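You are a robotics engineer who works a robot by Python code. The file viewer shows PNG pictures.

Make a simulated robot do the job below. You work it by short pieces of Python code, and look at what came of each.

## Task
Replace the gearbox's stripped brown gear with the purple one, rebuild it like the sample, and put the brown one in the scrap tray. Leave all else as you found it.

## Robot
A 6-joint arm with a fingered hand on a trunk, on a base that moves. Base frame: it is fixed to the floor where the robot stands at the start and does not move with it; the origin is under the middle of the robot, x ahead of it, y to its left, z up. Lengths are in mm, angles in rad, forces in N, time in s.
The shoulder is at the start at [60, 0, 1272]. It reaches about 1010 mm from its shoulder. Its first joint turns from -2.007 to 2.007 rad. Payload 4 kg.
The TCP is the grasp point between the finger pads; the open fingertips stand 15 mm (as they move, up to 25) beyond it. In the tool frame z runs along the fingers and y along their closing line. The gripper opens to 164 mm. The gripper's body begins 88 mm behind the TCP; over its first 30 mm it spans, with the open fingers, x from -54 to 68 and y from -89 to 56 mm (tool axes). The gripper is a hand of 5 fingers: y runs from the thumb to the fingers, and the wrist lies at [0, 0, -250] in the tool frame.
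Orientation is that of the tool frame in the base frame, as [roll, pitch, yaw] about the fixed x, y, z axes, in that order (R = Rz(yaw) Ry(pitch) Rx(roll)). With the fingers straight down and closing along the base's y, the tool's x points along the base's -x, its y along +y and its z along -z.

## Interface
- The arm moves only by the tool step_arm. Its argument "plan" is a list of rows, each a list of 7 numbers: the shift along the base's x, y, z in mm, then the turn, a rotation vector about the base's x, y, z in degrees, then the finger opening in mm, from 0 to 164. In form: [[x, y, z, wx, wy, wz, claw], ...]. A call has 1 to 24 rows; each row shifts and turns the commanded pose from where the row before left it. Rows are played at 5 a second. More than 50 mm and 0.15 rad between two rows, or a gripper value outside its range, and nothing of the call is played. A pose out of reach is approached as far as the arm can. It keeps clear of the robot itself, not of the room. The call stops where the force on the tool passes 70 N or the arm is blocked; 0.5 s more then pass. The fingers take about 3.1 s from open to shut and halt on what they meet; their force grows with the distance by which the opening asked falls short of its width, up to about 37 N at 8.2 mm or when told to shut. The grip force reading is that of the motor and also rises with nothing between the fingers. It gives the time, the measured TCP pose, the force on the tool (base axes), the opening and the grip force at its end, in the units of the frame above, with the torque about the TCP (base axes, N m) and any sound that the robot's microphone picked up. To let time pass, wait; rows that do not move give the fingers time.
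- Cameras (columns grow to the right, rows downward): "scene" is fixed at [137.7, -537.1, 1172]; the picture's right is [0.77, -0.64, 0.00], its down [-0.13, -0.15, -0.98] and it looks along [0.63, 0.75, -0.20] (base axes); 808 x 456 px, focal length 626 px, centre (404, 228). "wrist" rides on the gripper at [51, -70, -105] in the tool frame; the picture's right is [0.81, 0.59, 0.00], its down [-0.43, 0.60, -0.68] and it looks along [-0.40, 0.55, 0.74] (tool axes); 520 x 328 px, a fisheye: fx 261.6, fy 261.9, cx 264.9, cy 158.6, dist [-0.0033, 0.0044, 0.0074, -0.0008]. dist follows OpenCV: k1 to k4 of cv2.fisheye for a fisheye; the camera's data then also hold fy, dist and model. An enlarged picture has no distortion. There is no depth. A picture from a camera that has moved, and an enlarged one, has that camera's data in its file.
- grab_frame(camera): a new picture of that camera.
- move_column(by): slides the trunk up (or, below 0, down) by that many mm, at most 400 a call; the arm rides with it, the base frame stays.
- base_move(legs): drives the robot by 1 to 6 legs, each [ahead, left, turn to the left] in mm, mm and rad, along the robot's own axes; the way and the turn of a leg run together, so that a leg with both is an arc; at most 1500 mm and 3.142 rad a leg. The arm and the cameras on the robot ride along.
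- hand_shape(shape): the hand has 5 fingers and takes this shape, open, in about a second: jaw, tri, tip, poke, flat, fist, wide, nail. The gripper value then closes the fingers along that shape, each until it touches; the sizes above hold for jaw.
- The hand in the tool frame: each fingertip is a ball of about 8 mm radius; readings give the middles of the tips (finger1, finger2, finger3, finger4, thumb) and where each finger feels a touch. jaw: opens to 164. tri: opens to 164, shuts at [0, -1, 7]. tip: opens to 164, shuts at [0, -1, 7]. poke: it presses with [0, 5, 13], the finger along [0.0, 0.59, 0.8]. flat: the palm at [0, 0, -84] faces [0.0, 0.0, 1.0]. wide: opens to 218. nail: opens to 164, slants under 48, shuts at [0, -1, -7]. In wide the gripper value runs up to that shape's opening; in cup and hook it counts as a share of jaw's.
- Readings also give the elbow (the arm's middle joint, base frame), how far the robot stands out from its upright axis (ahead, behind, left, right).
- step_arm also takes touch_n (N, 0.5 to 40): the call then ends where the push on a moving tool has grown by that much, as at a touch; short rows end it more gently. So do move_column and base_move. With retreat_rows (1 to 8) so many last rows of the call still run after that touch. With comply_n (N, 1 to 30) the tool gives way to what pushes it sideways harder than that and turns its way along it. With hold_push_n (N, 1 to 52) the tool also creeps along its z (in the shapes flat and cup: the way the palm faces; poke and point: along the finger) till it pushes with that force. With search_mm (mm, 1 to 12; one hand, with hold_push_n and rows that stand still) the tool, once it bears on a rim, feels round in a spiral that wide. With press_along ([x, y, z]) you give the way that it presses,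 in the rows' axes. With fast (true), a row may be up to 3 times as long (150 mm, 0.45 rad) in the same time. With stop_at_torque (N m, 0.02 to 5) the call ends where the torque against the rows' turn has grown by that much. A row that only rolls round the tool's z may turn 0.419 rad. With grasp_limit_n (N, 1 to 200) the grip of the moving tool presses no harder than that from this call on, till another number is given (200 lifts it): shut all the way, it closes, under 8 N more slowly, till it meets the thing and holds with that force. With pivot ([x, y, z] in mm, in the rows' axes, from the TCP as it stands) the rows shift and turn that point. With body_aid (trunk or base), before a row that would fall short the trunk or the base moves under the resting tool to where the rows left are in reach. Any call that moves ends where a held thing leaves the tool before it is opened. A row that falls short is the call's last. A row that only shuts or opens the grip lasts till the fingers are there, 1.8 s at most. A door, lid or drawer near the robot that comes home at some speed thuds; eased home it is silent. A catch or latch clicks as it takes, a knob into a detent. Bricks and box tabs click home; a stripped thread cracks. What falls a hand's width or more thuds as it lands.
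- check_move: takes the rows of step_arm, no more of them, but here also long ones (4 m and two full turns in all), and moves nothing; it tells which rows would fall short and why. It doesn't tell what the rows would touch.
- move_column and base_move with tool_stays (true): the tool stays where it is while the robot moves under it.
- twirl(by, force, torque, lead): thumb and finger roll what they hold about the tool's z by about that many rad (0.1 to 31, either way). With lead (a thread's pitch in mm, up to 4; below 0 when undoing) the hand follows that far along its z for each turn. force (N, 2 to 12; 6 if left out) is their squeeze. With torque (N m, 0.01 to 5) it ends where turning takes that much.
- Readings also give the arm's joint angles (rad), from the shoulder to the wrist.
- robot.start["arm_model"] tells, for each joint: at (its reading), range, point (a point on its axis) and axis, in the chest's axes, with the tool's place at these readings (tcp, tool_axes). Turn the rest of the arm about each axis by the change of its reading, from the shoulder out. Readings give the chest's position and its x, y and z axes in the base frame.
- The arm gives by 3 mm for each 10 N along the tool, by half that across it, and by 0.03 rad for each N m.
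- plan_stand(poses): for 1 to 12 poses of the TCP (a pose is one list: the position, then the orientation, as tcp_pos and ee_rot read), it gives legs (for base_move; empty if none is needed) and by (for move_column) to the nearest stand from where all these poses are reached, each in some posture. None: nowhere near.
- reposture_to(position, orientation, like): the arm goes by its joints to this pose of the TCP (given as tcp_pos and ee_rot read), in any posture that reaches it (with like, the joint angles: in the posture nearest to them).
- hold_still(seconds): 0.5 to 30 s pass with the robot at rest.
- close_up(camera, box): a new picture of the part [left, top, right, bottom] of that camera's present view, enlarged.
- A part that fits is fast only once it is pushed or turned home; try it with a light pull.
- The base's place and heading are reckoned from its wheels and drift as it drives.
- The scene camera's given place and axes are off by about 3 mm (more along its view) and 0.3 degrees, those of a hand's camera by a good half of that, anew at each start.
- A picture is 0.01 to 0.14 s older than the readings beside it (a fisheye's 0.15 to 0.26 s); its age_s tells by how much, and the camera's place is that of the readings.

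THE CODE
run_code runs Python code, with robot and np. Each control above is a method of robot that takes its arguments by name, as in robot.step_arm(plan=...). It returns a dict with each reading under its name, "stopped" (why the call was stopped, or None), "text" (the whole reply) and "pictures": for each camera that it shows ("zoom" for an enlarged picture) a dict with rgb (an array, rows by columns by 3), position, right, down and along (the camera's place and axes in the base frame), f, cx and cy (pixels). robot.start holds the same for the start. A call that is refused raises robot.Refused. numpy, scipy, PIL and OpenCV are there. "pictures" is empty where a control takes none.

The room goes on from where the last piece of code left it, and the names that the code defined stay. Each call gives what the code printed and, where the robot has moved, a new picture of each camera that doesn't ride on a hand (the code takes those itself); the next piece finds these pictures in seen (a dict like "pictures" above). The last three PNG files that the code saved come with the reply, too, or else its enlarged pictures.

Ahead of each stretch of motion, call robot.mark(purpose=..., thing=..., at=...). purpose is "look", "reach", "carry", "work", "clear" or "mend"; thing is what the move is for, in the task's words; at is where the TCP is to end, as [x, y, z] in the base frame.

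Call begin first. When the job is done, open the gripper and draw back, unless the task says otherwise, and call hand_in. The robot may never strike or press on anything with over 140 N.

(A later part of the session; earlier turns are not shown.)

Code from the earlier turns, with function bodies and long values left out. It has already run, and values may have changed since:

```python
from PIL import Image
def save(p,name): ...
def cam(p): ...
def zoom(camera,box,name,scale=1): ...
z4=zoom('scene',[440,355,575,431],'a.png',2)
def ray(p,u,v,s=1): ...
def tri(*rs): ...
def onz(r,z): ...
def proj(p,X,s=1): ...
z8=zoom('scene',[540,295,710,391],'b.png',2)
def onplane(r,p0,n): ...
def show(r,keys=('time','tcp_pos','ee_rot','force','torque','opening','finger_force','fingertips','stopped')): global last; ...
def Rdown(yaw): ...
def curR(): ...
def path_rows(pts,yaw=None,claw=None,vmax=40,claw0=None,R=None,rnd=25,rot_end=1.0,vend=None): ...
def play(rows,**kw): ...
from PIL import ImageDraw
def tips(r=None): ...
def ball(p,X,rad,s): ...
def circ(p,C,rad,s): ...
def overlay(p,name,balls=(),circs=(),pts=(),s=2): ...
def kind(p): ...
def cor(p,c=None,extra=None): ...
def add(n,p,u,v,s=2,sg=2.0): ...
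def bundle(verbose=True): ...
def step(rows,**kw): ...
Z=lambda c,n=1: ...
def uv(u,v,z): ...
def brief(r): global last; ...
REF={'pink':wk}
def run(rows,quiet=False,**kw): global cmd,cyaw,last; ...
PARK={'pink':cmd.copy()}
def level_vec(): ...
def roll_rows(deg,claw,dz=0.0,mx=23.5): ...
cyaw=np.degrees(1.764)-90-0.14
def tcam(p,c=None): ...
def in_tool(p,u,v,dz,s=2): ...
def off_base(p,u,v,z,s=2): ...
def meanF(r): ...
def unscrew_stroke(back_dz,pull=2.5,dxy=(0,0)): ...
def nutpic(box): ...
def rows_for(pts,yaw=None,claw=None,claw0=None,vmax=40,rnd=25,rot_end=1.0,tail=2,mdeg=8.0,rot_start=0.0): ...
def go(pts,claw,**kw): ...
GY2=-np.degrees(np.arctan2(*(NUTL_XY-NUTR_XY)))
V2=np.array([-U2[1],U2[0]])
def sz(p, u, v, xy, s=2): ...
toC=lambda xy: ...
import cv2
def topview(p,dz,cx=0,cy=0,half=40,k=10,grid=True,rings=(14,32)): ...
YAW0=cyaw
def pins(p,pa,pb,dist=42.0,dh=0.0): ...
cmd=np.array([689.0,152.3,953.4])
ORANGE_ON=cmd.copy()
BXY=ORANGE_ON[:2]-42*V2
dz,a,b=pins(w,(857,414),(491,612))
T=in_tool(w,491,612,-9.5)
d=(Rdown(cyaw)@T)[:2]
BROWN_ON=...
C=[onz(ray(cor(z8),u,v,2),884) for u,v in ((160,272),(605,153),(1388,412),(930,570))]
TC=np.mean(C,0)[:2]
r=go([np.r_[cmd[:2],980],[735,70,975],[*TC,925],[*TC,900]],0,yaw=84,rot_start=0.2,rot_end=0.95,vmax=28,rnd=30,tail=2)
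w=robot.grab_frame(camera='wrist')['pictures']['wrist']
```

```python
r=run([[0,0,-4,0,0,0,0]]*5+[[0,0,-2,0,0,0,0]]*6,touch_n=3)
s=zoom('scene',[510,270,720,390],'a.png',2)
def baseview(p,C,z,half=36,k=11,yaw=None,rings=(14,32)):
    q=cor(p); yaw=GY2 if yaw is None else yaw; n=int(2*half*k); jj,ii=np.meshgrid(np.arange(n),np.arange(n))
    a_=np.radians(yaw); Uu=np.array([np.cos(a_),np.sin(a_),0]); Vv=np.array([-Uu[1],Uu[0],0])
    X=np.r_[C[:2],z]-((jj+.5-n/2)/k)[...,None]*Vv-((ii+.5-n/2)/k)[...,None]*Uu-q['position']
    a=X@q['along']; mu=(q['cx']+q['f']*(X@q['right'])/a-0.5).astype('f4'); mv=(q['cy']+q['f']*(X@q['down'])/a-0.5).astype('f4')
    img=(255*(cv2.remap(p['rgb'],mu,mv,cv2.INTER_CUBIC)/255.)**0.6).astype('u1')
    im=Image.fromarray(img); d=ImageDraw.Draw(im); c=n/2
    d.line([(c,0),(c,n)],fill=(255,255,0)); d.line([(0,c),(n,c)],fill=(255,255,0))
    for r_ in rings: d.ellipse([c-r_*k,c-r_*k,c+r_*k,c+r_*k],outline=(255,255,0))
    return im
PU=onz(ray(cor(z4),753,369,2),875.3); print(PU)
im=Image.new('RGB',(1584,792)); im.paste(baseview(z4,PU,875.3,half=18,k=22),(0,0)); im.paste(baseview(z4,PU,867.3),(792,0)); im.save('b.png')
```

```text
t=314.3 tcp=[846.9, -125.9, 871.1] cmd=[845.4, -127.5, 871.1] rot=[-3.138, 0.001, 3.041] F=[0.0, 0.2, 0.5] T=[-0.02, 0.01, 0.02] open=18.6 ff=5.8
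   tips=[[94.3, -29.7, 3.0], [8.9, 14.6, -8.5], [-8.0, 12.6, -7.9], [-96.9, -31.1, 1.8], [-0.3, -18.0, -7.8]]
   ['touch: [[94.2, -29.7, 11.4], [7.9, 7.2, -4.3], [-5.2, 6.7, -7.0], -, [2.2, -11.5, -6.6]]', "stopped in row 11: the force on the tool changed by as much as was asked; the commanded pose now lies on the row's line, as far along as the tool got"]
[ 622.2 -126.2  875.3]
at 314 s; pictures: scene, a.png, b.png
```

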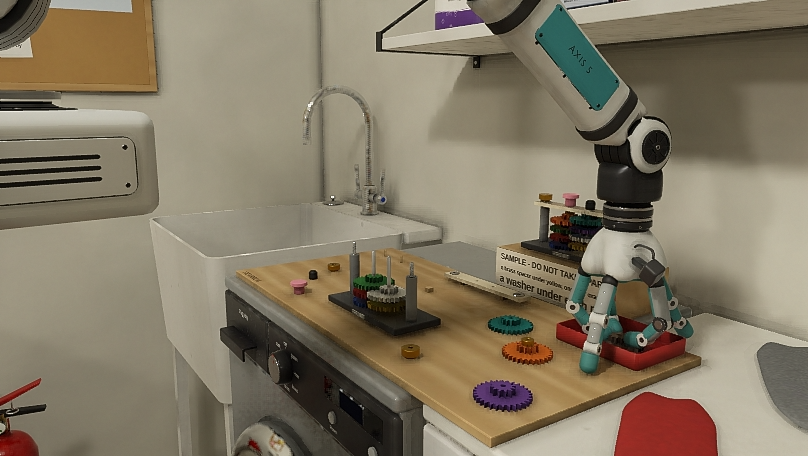

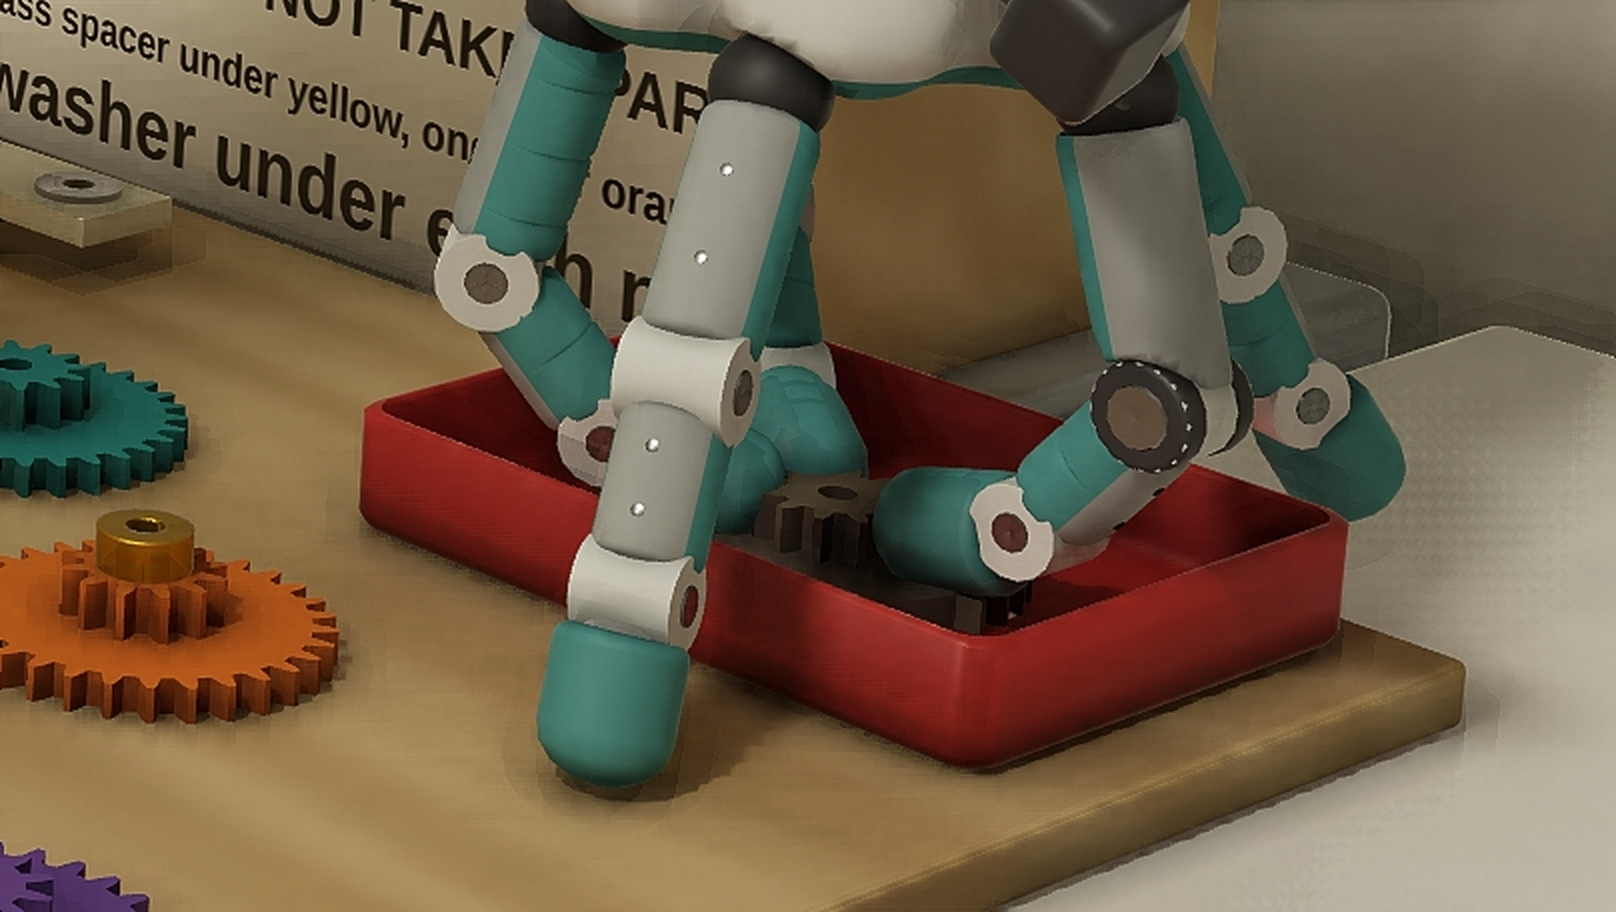

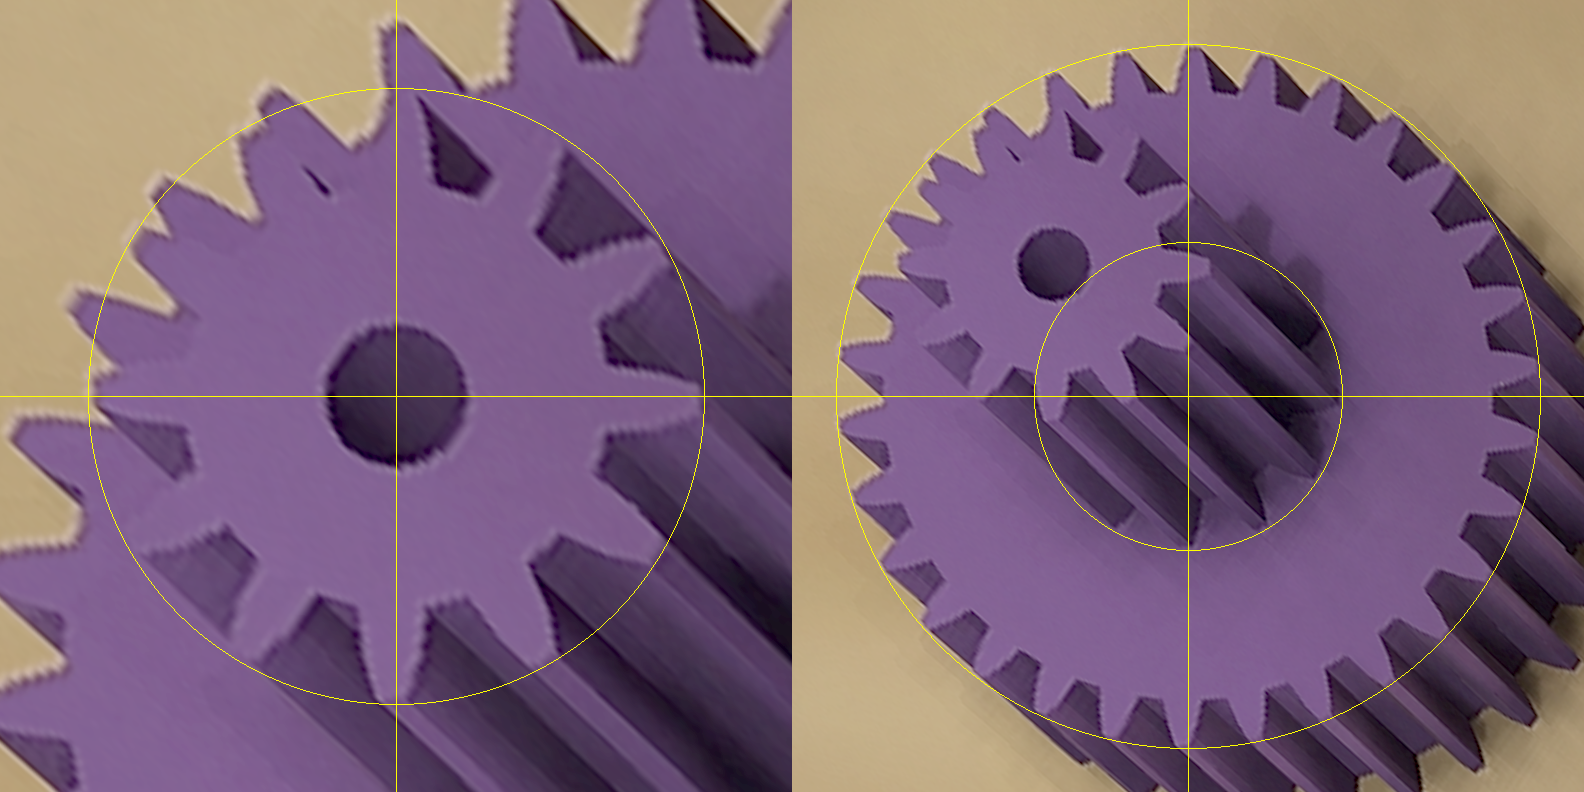

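```python
robot.mark(purpose='clear',thing='brown gear',at=(cmd+[0,0,45]).tolist())
r=run([[0,0,0.5,0,0,0,30]]+Z(30,1))
PUXY=np.array([621.0,-126.2])
robot.mark(purpose='reach',thing='purple gear',at=[*PUXY,868])
r=go([cmd+[0,0,50],np.r_[PUXY,921],np.r_[PUXY,895]],35,claw0=30,yaw=YAW0-0.9,rot_start=0.2,rot_end=0.92,rnd=18,mdeg=11,tail=3,vmax=32)
w=zoom('wrist',[170,10,370,210],'c.png',2)
s=zoom('scene',[540,295,710,391],'a.png',2)
```

```text
t=316.0 tcp=[846.8, -125.9, 870.8] cmd=[845.4, -127.5, 871.6] rot=[-3.14, 0.002, 3.041] F=[0.7, 0.0, 0.1] T=[-0.01, 0.02, -0.01] open=30.2 ff=0.1
   tips=[[107.7, -35.2, -5.9], [13.2, 18.7, -8.4], [-14.2, 18.2, -8.7], [-107.1, -33.6, -5.0], [0.6, -22.1, -8.0]]
   []
t=319.9 tcp=[622.3, -124.7, 897.3] cmd=[621.0, -126.2, 895.0] rot=[-3.141, -0.002, 1.465] F=[0.5, -0.3, 1.1] T=[-0.01, 0.01, -0.03] open=34.0 ff=0.1
   tips=[[111.0, -36.0, -9.4], [16.0, 21.4, -7.0], [-13.8, 20.0, -6.8], [-110.2, -35.0, -7.7], [-0.6, -25.1, -7.2]]
   ['mean force: [-0.14, -0.12, 0.07]']
at 320 s; pictures: scene, c.png, a.png
```

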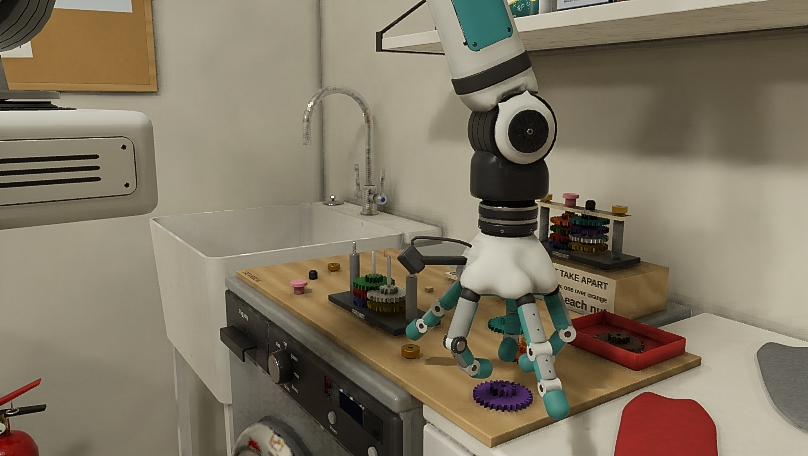

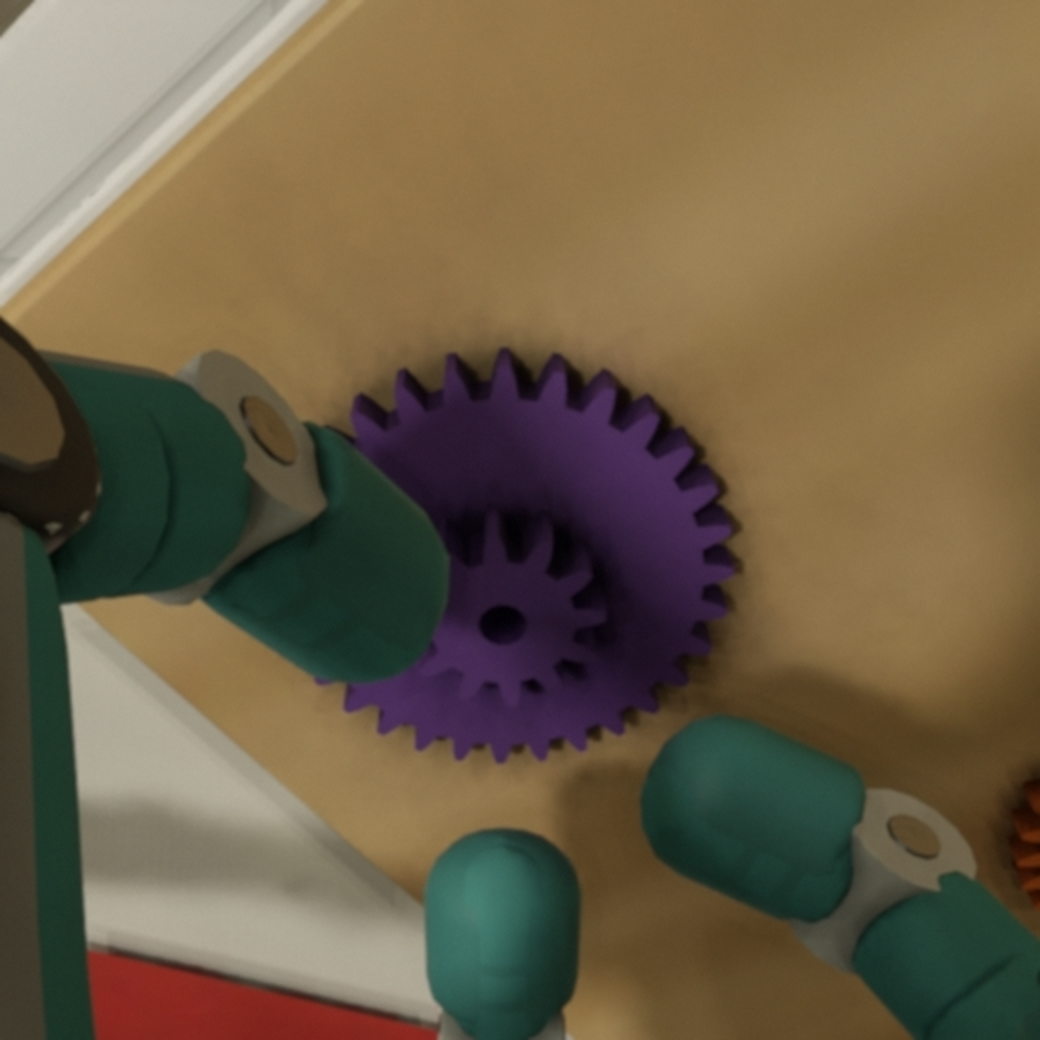

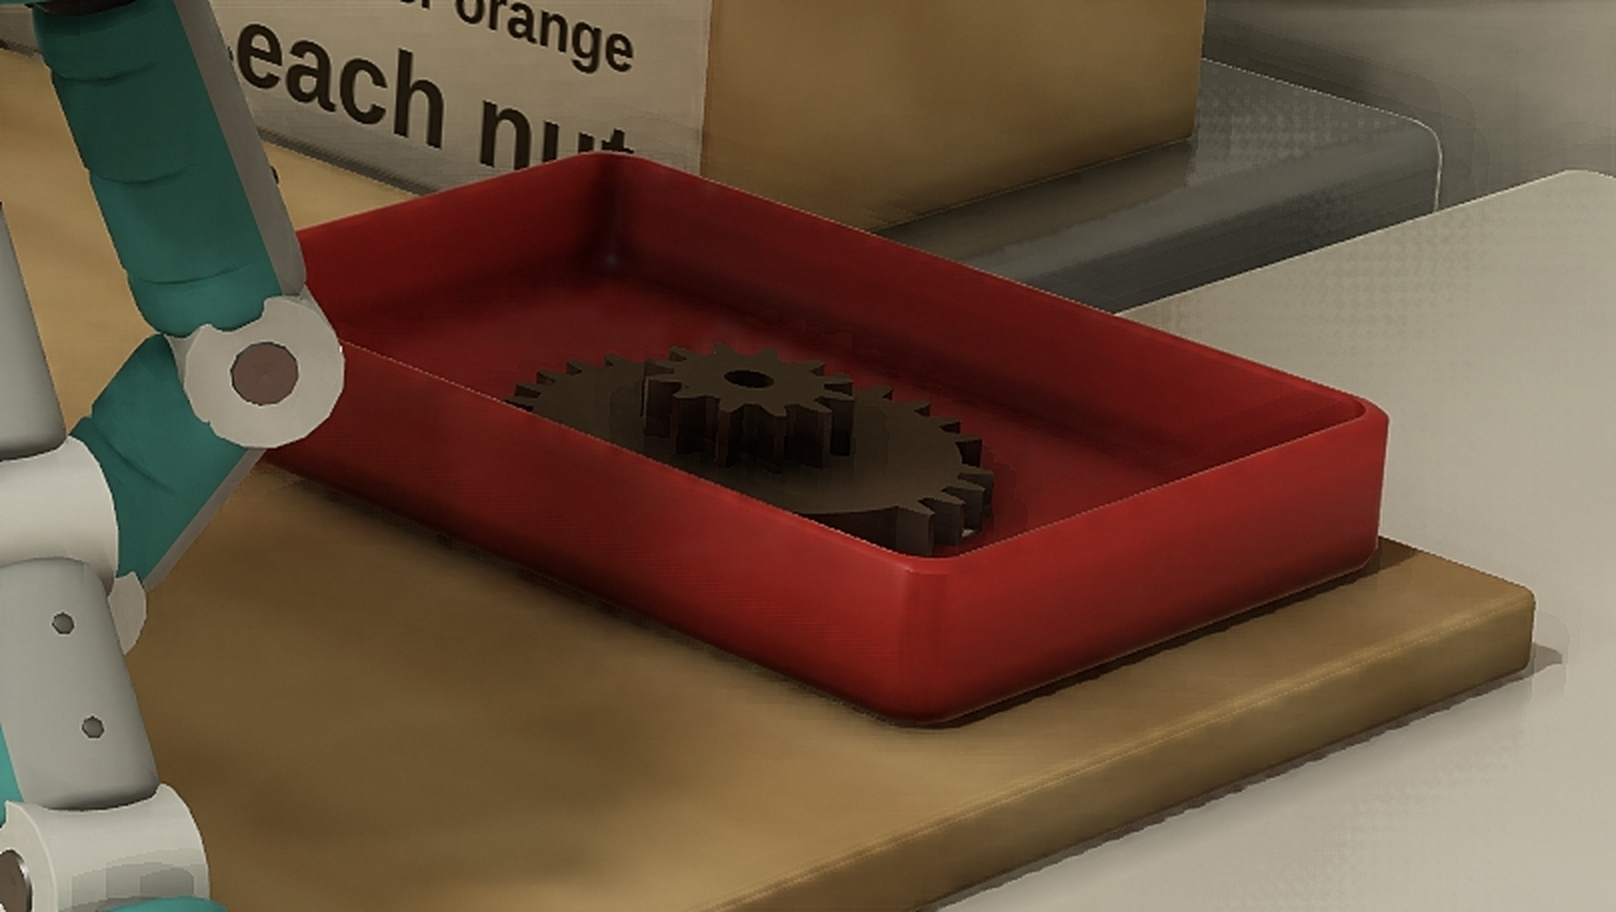

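```python
def gearfit(p,color,dz0,c0=(0,0)):
    """fit centre, depth and phase of the large wheel's far-side outline (top face edge)"""
    rgb=p['rgb'].astype(float); R_,G_,B_=rgb[...,0],rgb[...,1],rgb[...,2]
    m={'purple':(B_-G_)/(G_+B_+1),'teal':(G_-R_)/(G_+R_+1),'orange':(R_-2*G_)/(R_+G_+1)}[color]
    return m
for dz in (20,21,22,23): print(dz,in_tool(w,502,625,dz).round(2))
im=Image.new('RGB',(1584,792))
for i,dz in enumerate((20.5,22.5)):
    T=in_tool(w,502,625,dz); im.paste(topview(w,dz+8,T[0],T[1],half=36,k=11,rings=(14,31.8)),(792*i,0))
im.save('a.png')
```

```text
20 [-0.4   0.28 20.  ]
21 [-0.79  0.85 21.  ]
22 [-1.18  1.41 22.  ]
23 [-1.57  1.97 23.  ]
at 320 s; pictures: a.png
```

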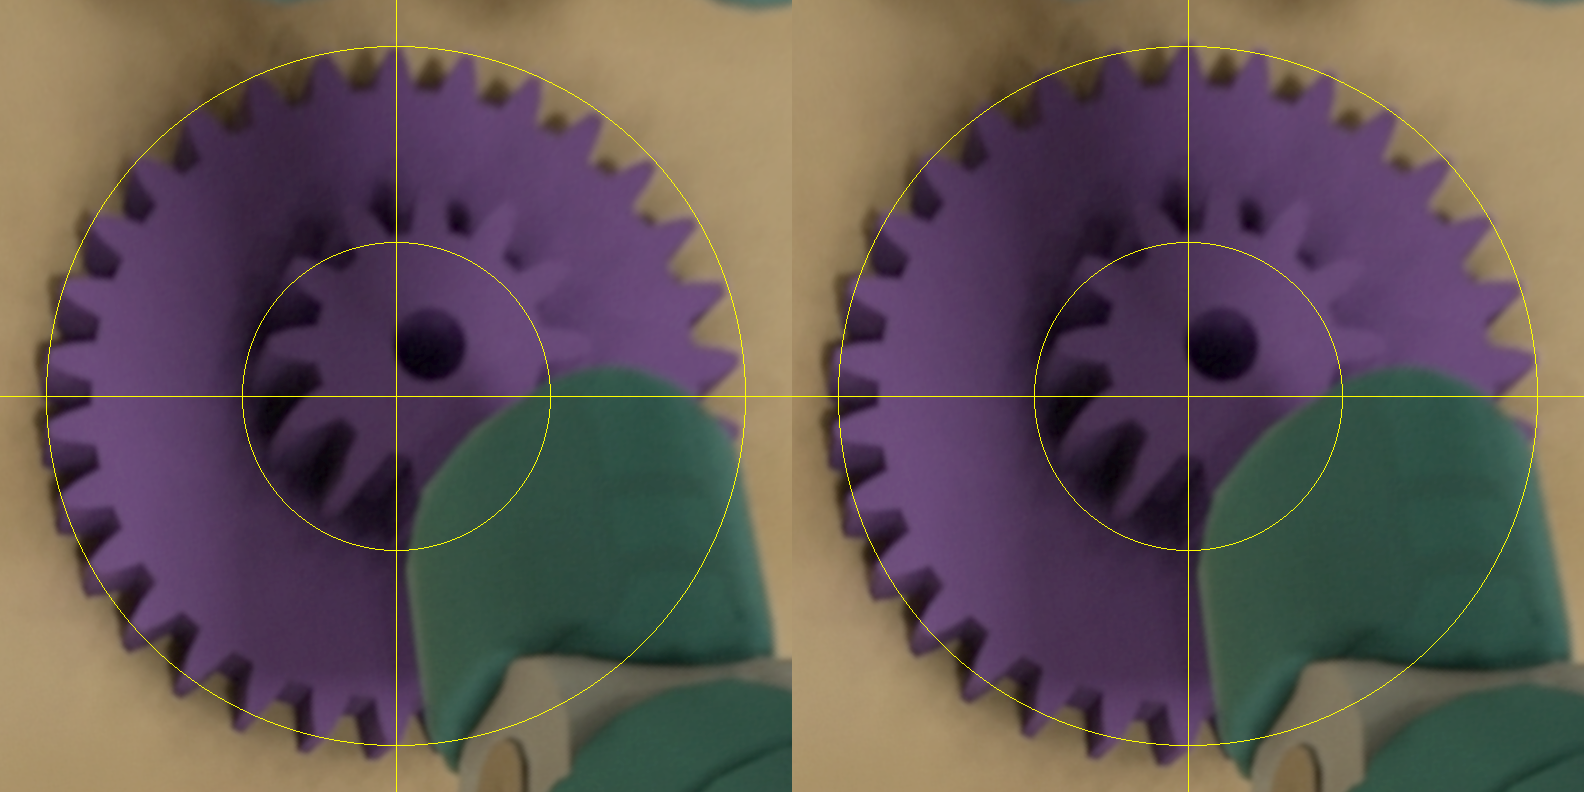

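```python
GC=in_tool(REF['teal'],501,593,-8.2); print('grasp centre',GC, in_tool(REF['orange'],505,631,-15.2))
T=in_tool(w,502,625,21.3); d=(Rdown(cyaw)@(T-GC*0.5))[:2]; print(T,d)
r=go([np.r_[cmd[:2]+d,885],np.r_[cmd[:2]+d,873]],35,vmax=10,tail=0)
r=run([[0,0,-2,0,0,0,35]]*5,touch_n=3)
w=zoom('wrist',[170,40,370,240],'b.png',2)
```

```text
grasp centre [ 0.04503967 -1.12125897 -8.2       ] [  0.85173572  -1.62502932 -15.2       ]
[-0.90721608  1.01392699 21.3       ] [ 1.46163927 -1.0987482 ]
t=321.0 tcp=[622.8, -126.3, 873.5] cmd=[622.5, -127.3, 873.0] rot=[-3.141, -0.002, 1.465] F=[-0.9, 0.6, 0.5] T=[0.03, 0.01, -0.02] open=34.0 ff=0.1
   tips=[[111.0, -36.0, -9.4], [16.0, 21.4, -7.0], [-13.8, 20.0, -6.8], [-110.2, -35.0, -7.7], [-0.6, -25.1, -7.2]]
   []
t=322.4 tcp=[623.2, -128.3, 867.9] cmd=[622.5, -127.3, 867.9] rot=[-3.141, -0.002, 1.465] F=[-0.2, -0.2, 0.2] T=[-0.06, -0.02, 0.03] open=35.5 ff=0.1
   tips=[[111.0, -36.0, -9.4], [15.5, 19.9, -7.6], [-14.7, 22.0, -7.7], [-110.2, -35.0, -7.7], [0.0, -25.9, -7.4]]
   ["stopped in row 5: the force on the tool changed by as much as was asked; the commanded pose now lies on the row's line, as far along as the tool got"]
at 322 s; pictures: scene, b.png
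```

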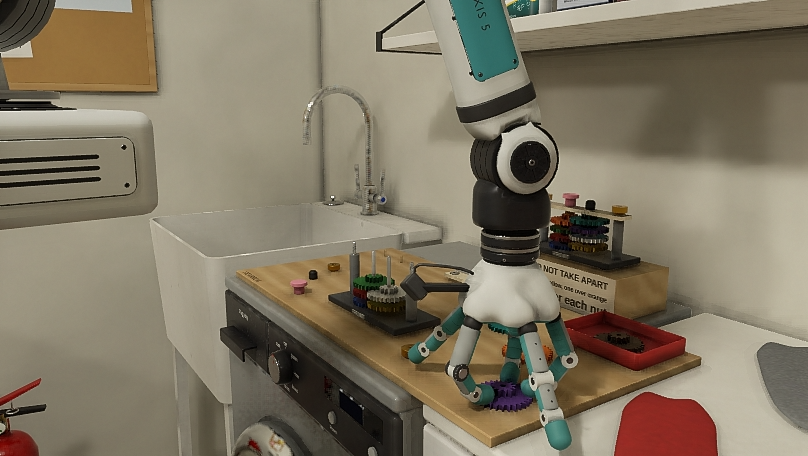

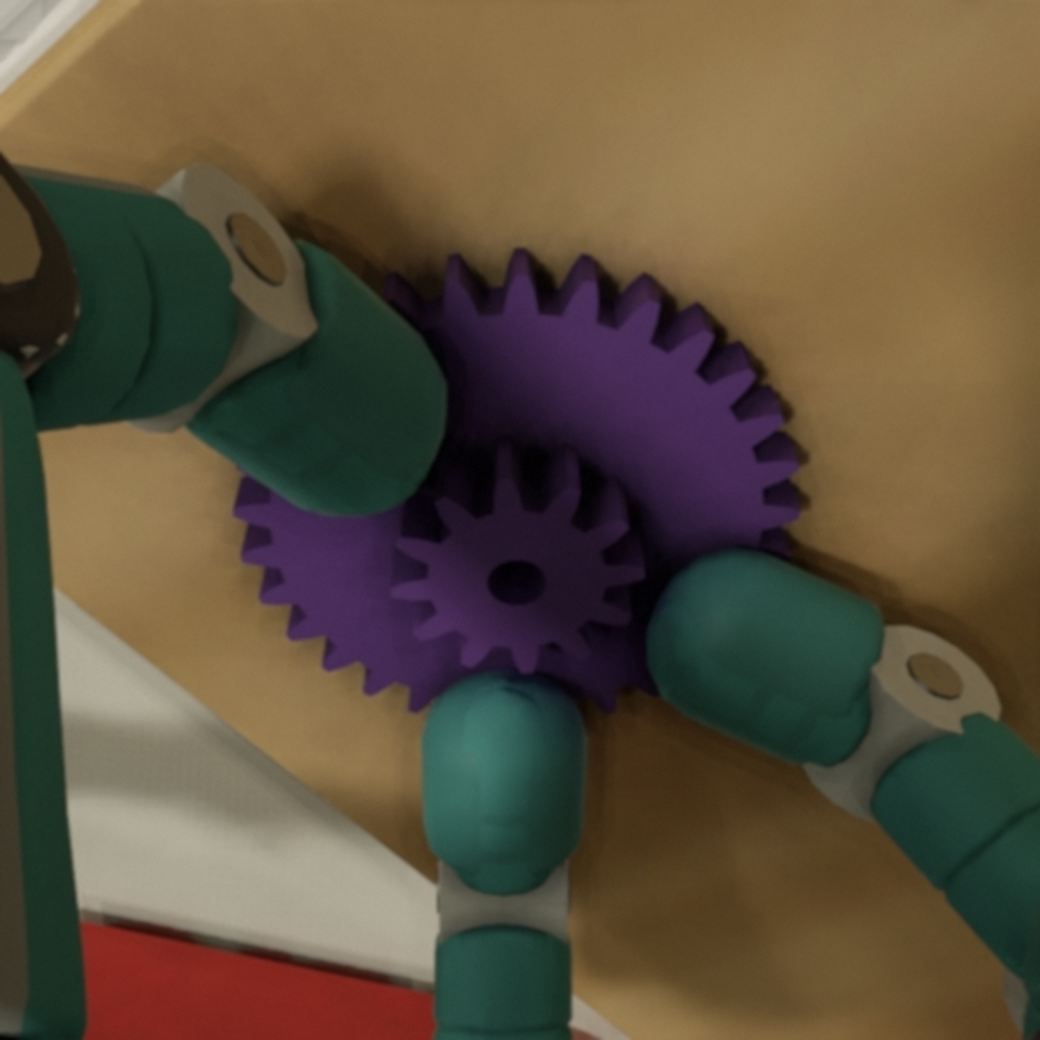

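```python
T=in_tool(w,516,583,-7.3); d=(Rdown(cyaw)@(T-GC))[:2]*0.8; print(T,d)
r=run([[*d,0,0,0,0,35]])
r=run(Z(0,4),grasp_limit_n=5,hold_push_n=3)
cmd[2]=866.8
robot.mark(purpose='carry',thing='purple gear',at=BROWN_ON.tolist())
r=run([[0,0,4,0,0,0,0],[0,0,8,0,0,0,0],[0,0,8,0,0,0,0]]+Z(0,2))
w=zoom('wrist',[170,40,370,240],'b.png',2)
s=zoom('scene',[440,340,575,416],'a.png',2)
```

```text
[ 1.74526898 -0.6928718  -7.3       ] [0.49155604 1.31374337]
t=323.1 tcp=[623.2, -126.8, 868.7] cmd=[623.0, -126.0, 867.9] rot=[-3.141, -0.002, 1.465] F=[0.5, 0.1, -0.5] T=[-0.03, 0.03, 0.0] open=35.7 ff=0.1
   tips=[[111.0, -36.0, -9.4], [15.5, 19.9, -7.6], [-14.7, 22.0, -7.7], [-110.2, -35.0, -7.7], [0.0, -25.9, -7.4]]
   []
t=325.9 tcp=[624.7, -125.6, 868.4] cmd=[623.0, -126.0, 867.9] rot=[-3.139, -0.007, 1.465] F=[-1.0, 0.3, 3.5] T=[0.16, -0.02, 0.02] open=20.3 ff=4.8
   tips=[[100.2, -32.3, 0.2], [10.9, 14.3, -7.7], [-10.6, 13.1, -8.5], [-94.6, -31.0, 2.9], [0.0, -17.8, -7.6]]
   ['mean force: [-0.38, 0.97, 2.83]', 'touch: [[100.2, -32.0, 6.0], [7.0, 9.4, -5.9], [-7.8, 9.5, -7.3], -, [-0.3, -11.9, -8.2]]']
t=327.0 tcp=[623.6, -126.2, 886.4] cmd=[623.0, -126.0, 886.8] rot=[-3.139, 0.0, 1.464] F=[-0.6, -0.2, -0.3] T=[-0.01, -0.04, 0.0] open=20.2 ff=5.0
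   tips=[[97.9, -32.0, 1.0], [10.9, 14.3, -7.7], [-9.4, 14.2, -8.4], [-92.7, -29.7, 3.0], [0.0, -17.8, -7.6]]
   ['mean force: [-0.16, 0.12, -0.1]', 'touch: [-, [8.2, 8.3, -8.2], [-7.9, 8.1, -8.5], -, [0.4, -11.2, -8.8]]']
at 327 s; pictures: scene, b.png, a.png
```

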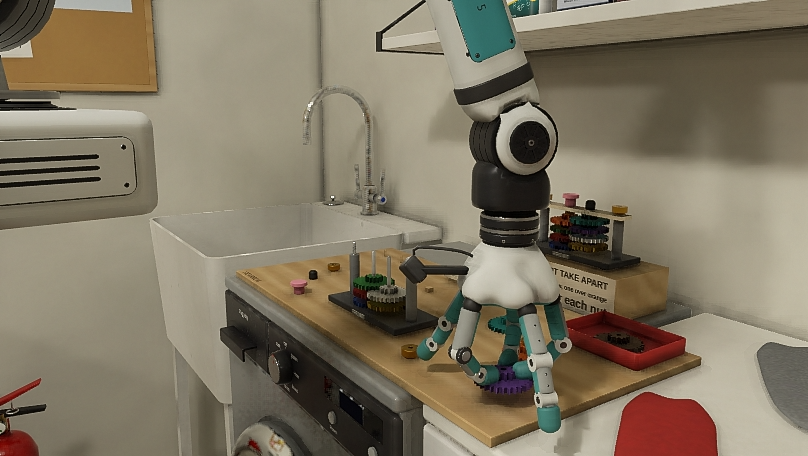

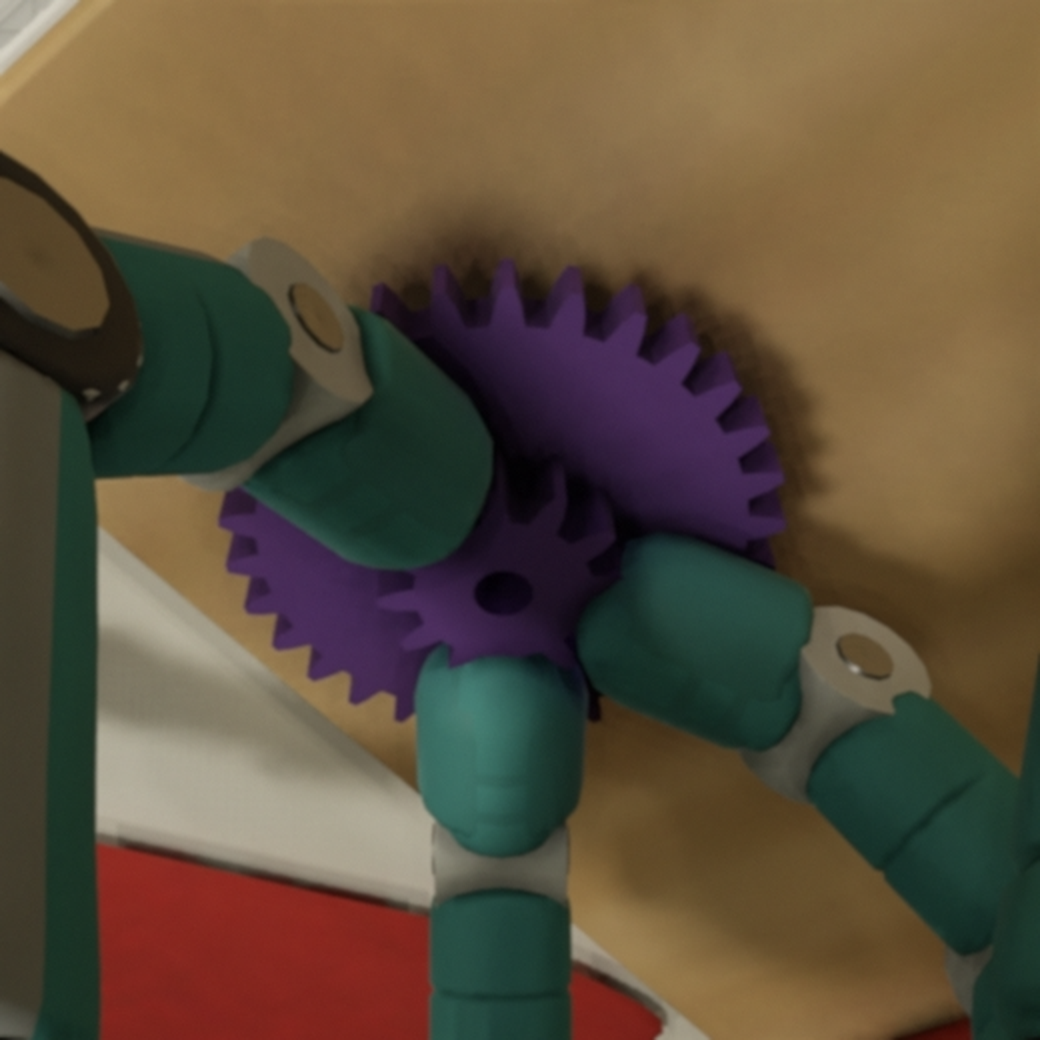

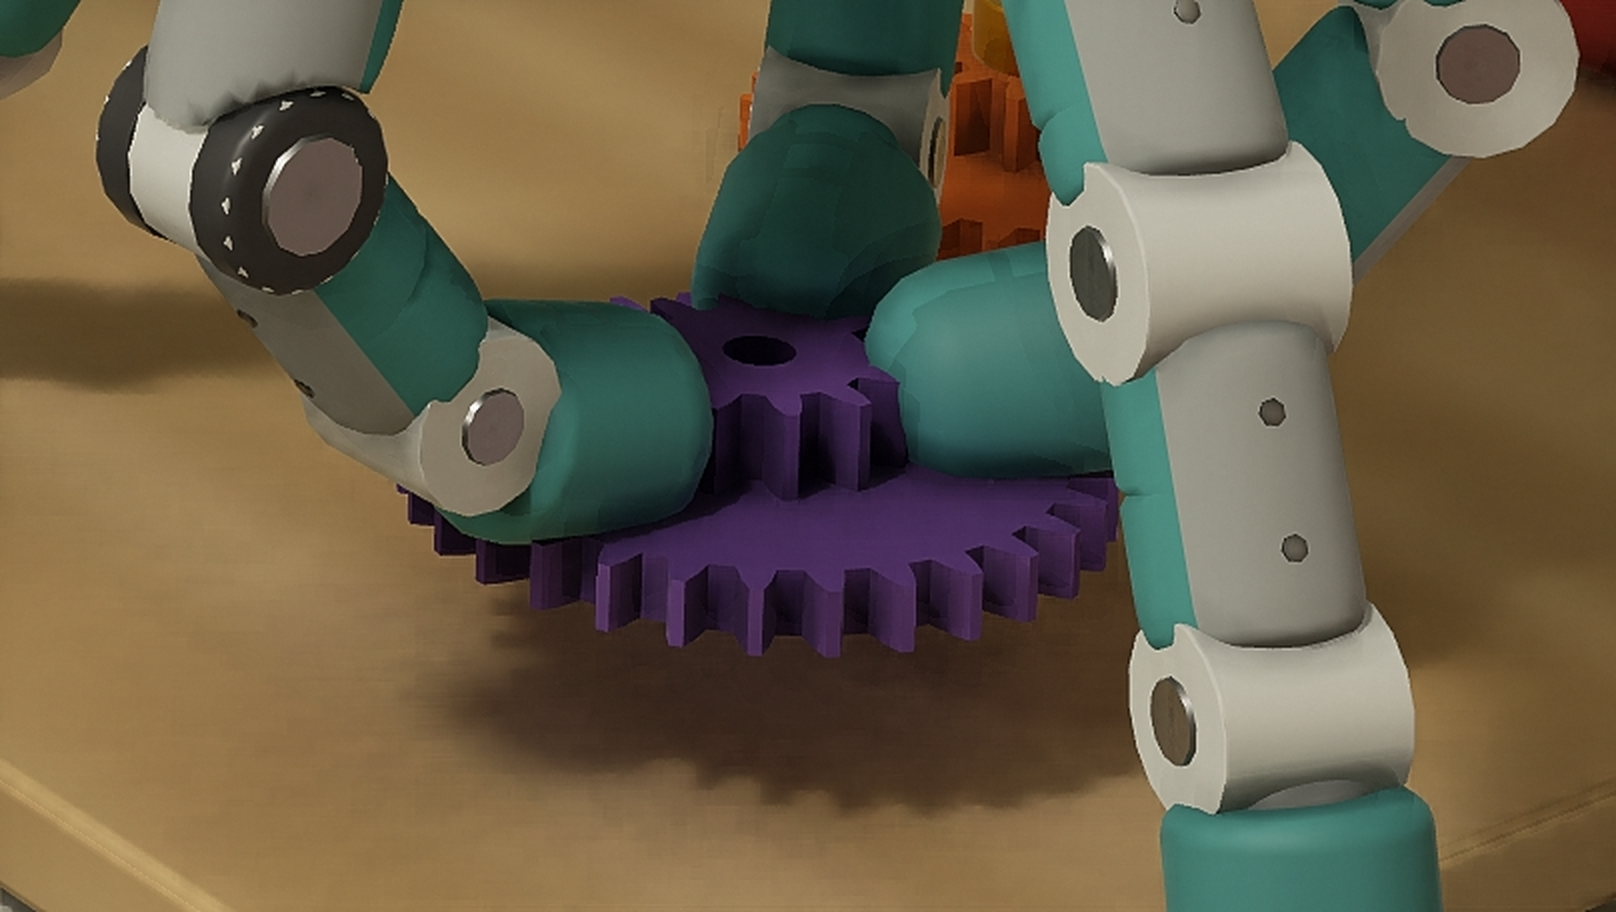

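```python
print(cmd,cyaw)
print(REF.keys())
for k in REF:
    if k.endswith('_cmd'): print(k,REF[k])
print(PARK)
p=zoom('scene',[322,215,447,285],'s1.png',2)
p=zoom('wrist',[170,40,370,240],'w1.png',2)
```

```text
[ 622.95319531 -125.98500483  886.8       ] -6.372255305886284
dict_keys(['pink', 'black_grip', 'black', 'plate', 'plate_s', 'teal_on', 'teal', 'teal_cmd', 'teal_s', 'orange_on', 'orange', 'orange_cmd', 'orange_s', 'brown_on', 'brown', 'brown_cmd', 'brown_s'])
teal_cmd [688.5668967  152.48060767 967.4       ]
orange_cmd [693.28874515 194.28512795 966.9       ]
brown_cmd [688.7523031 150.752523  965.9      ]
{'pink': array([648.5, 341.8, 883.3]), 'black': array([710.02910021, 398.52396367, 878.1       ]), 'nutL': array([772.75015225, 421.69136101, 877.8       ]), 'nutR': array([618.5738136 ,  20.99864008, 878.3       ]), 'plate': array([895.99004684, 150.58625841, 877.6       ]), 'teal': array([795.61852778,  11.82426376, 868.8       ]), 'teal_yaw': np.float64(9.527744694113721), 'orange': array([734.74273242, -67.06260168, 868.7       ])}
at 327 s; pictures: s1.png, w1.png
```

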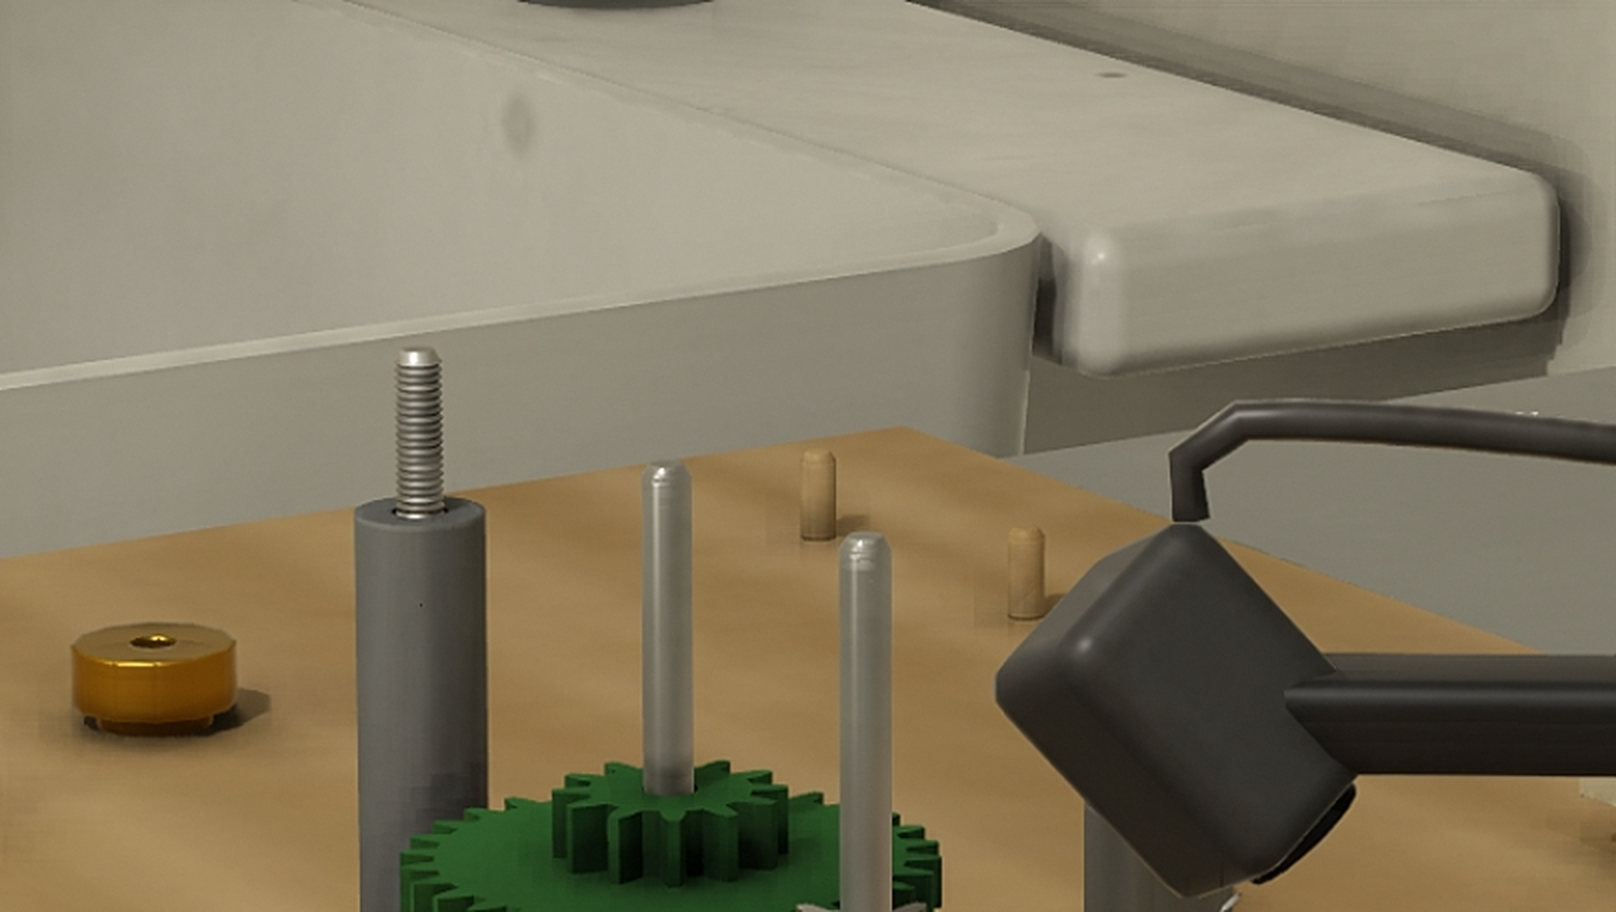

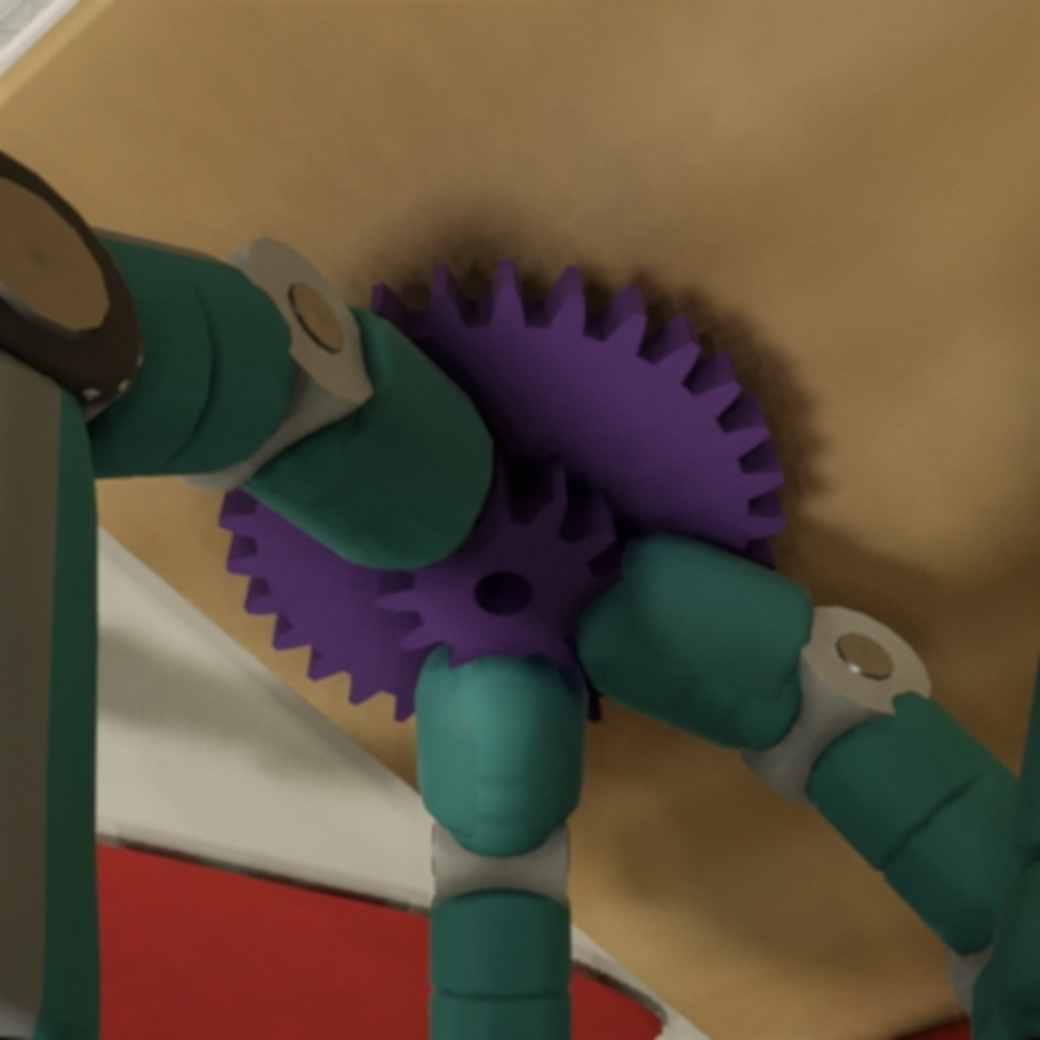

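```python
def sv(p,name,scale=2):
    im=Image.fromarray(p['rgb']); im=im.resize((int(im.width*scale),int(im.height*scale)),Image.LANCZOS); im.save(name)
sv(REF['brown_s'],'a.png'); sv(REF['brown'],'b.png'); sv(REF['brown_on'],'c.png')
```

```text
at 327 s; pictures: a.png, b.png, c.png
```

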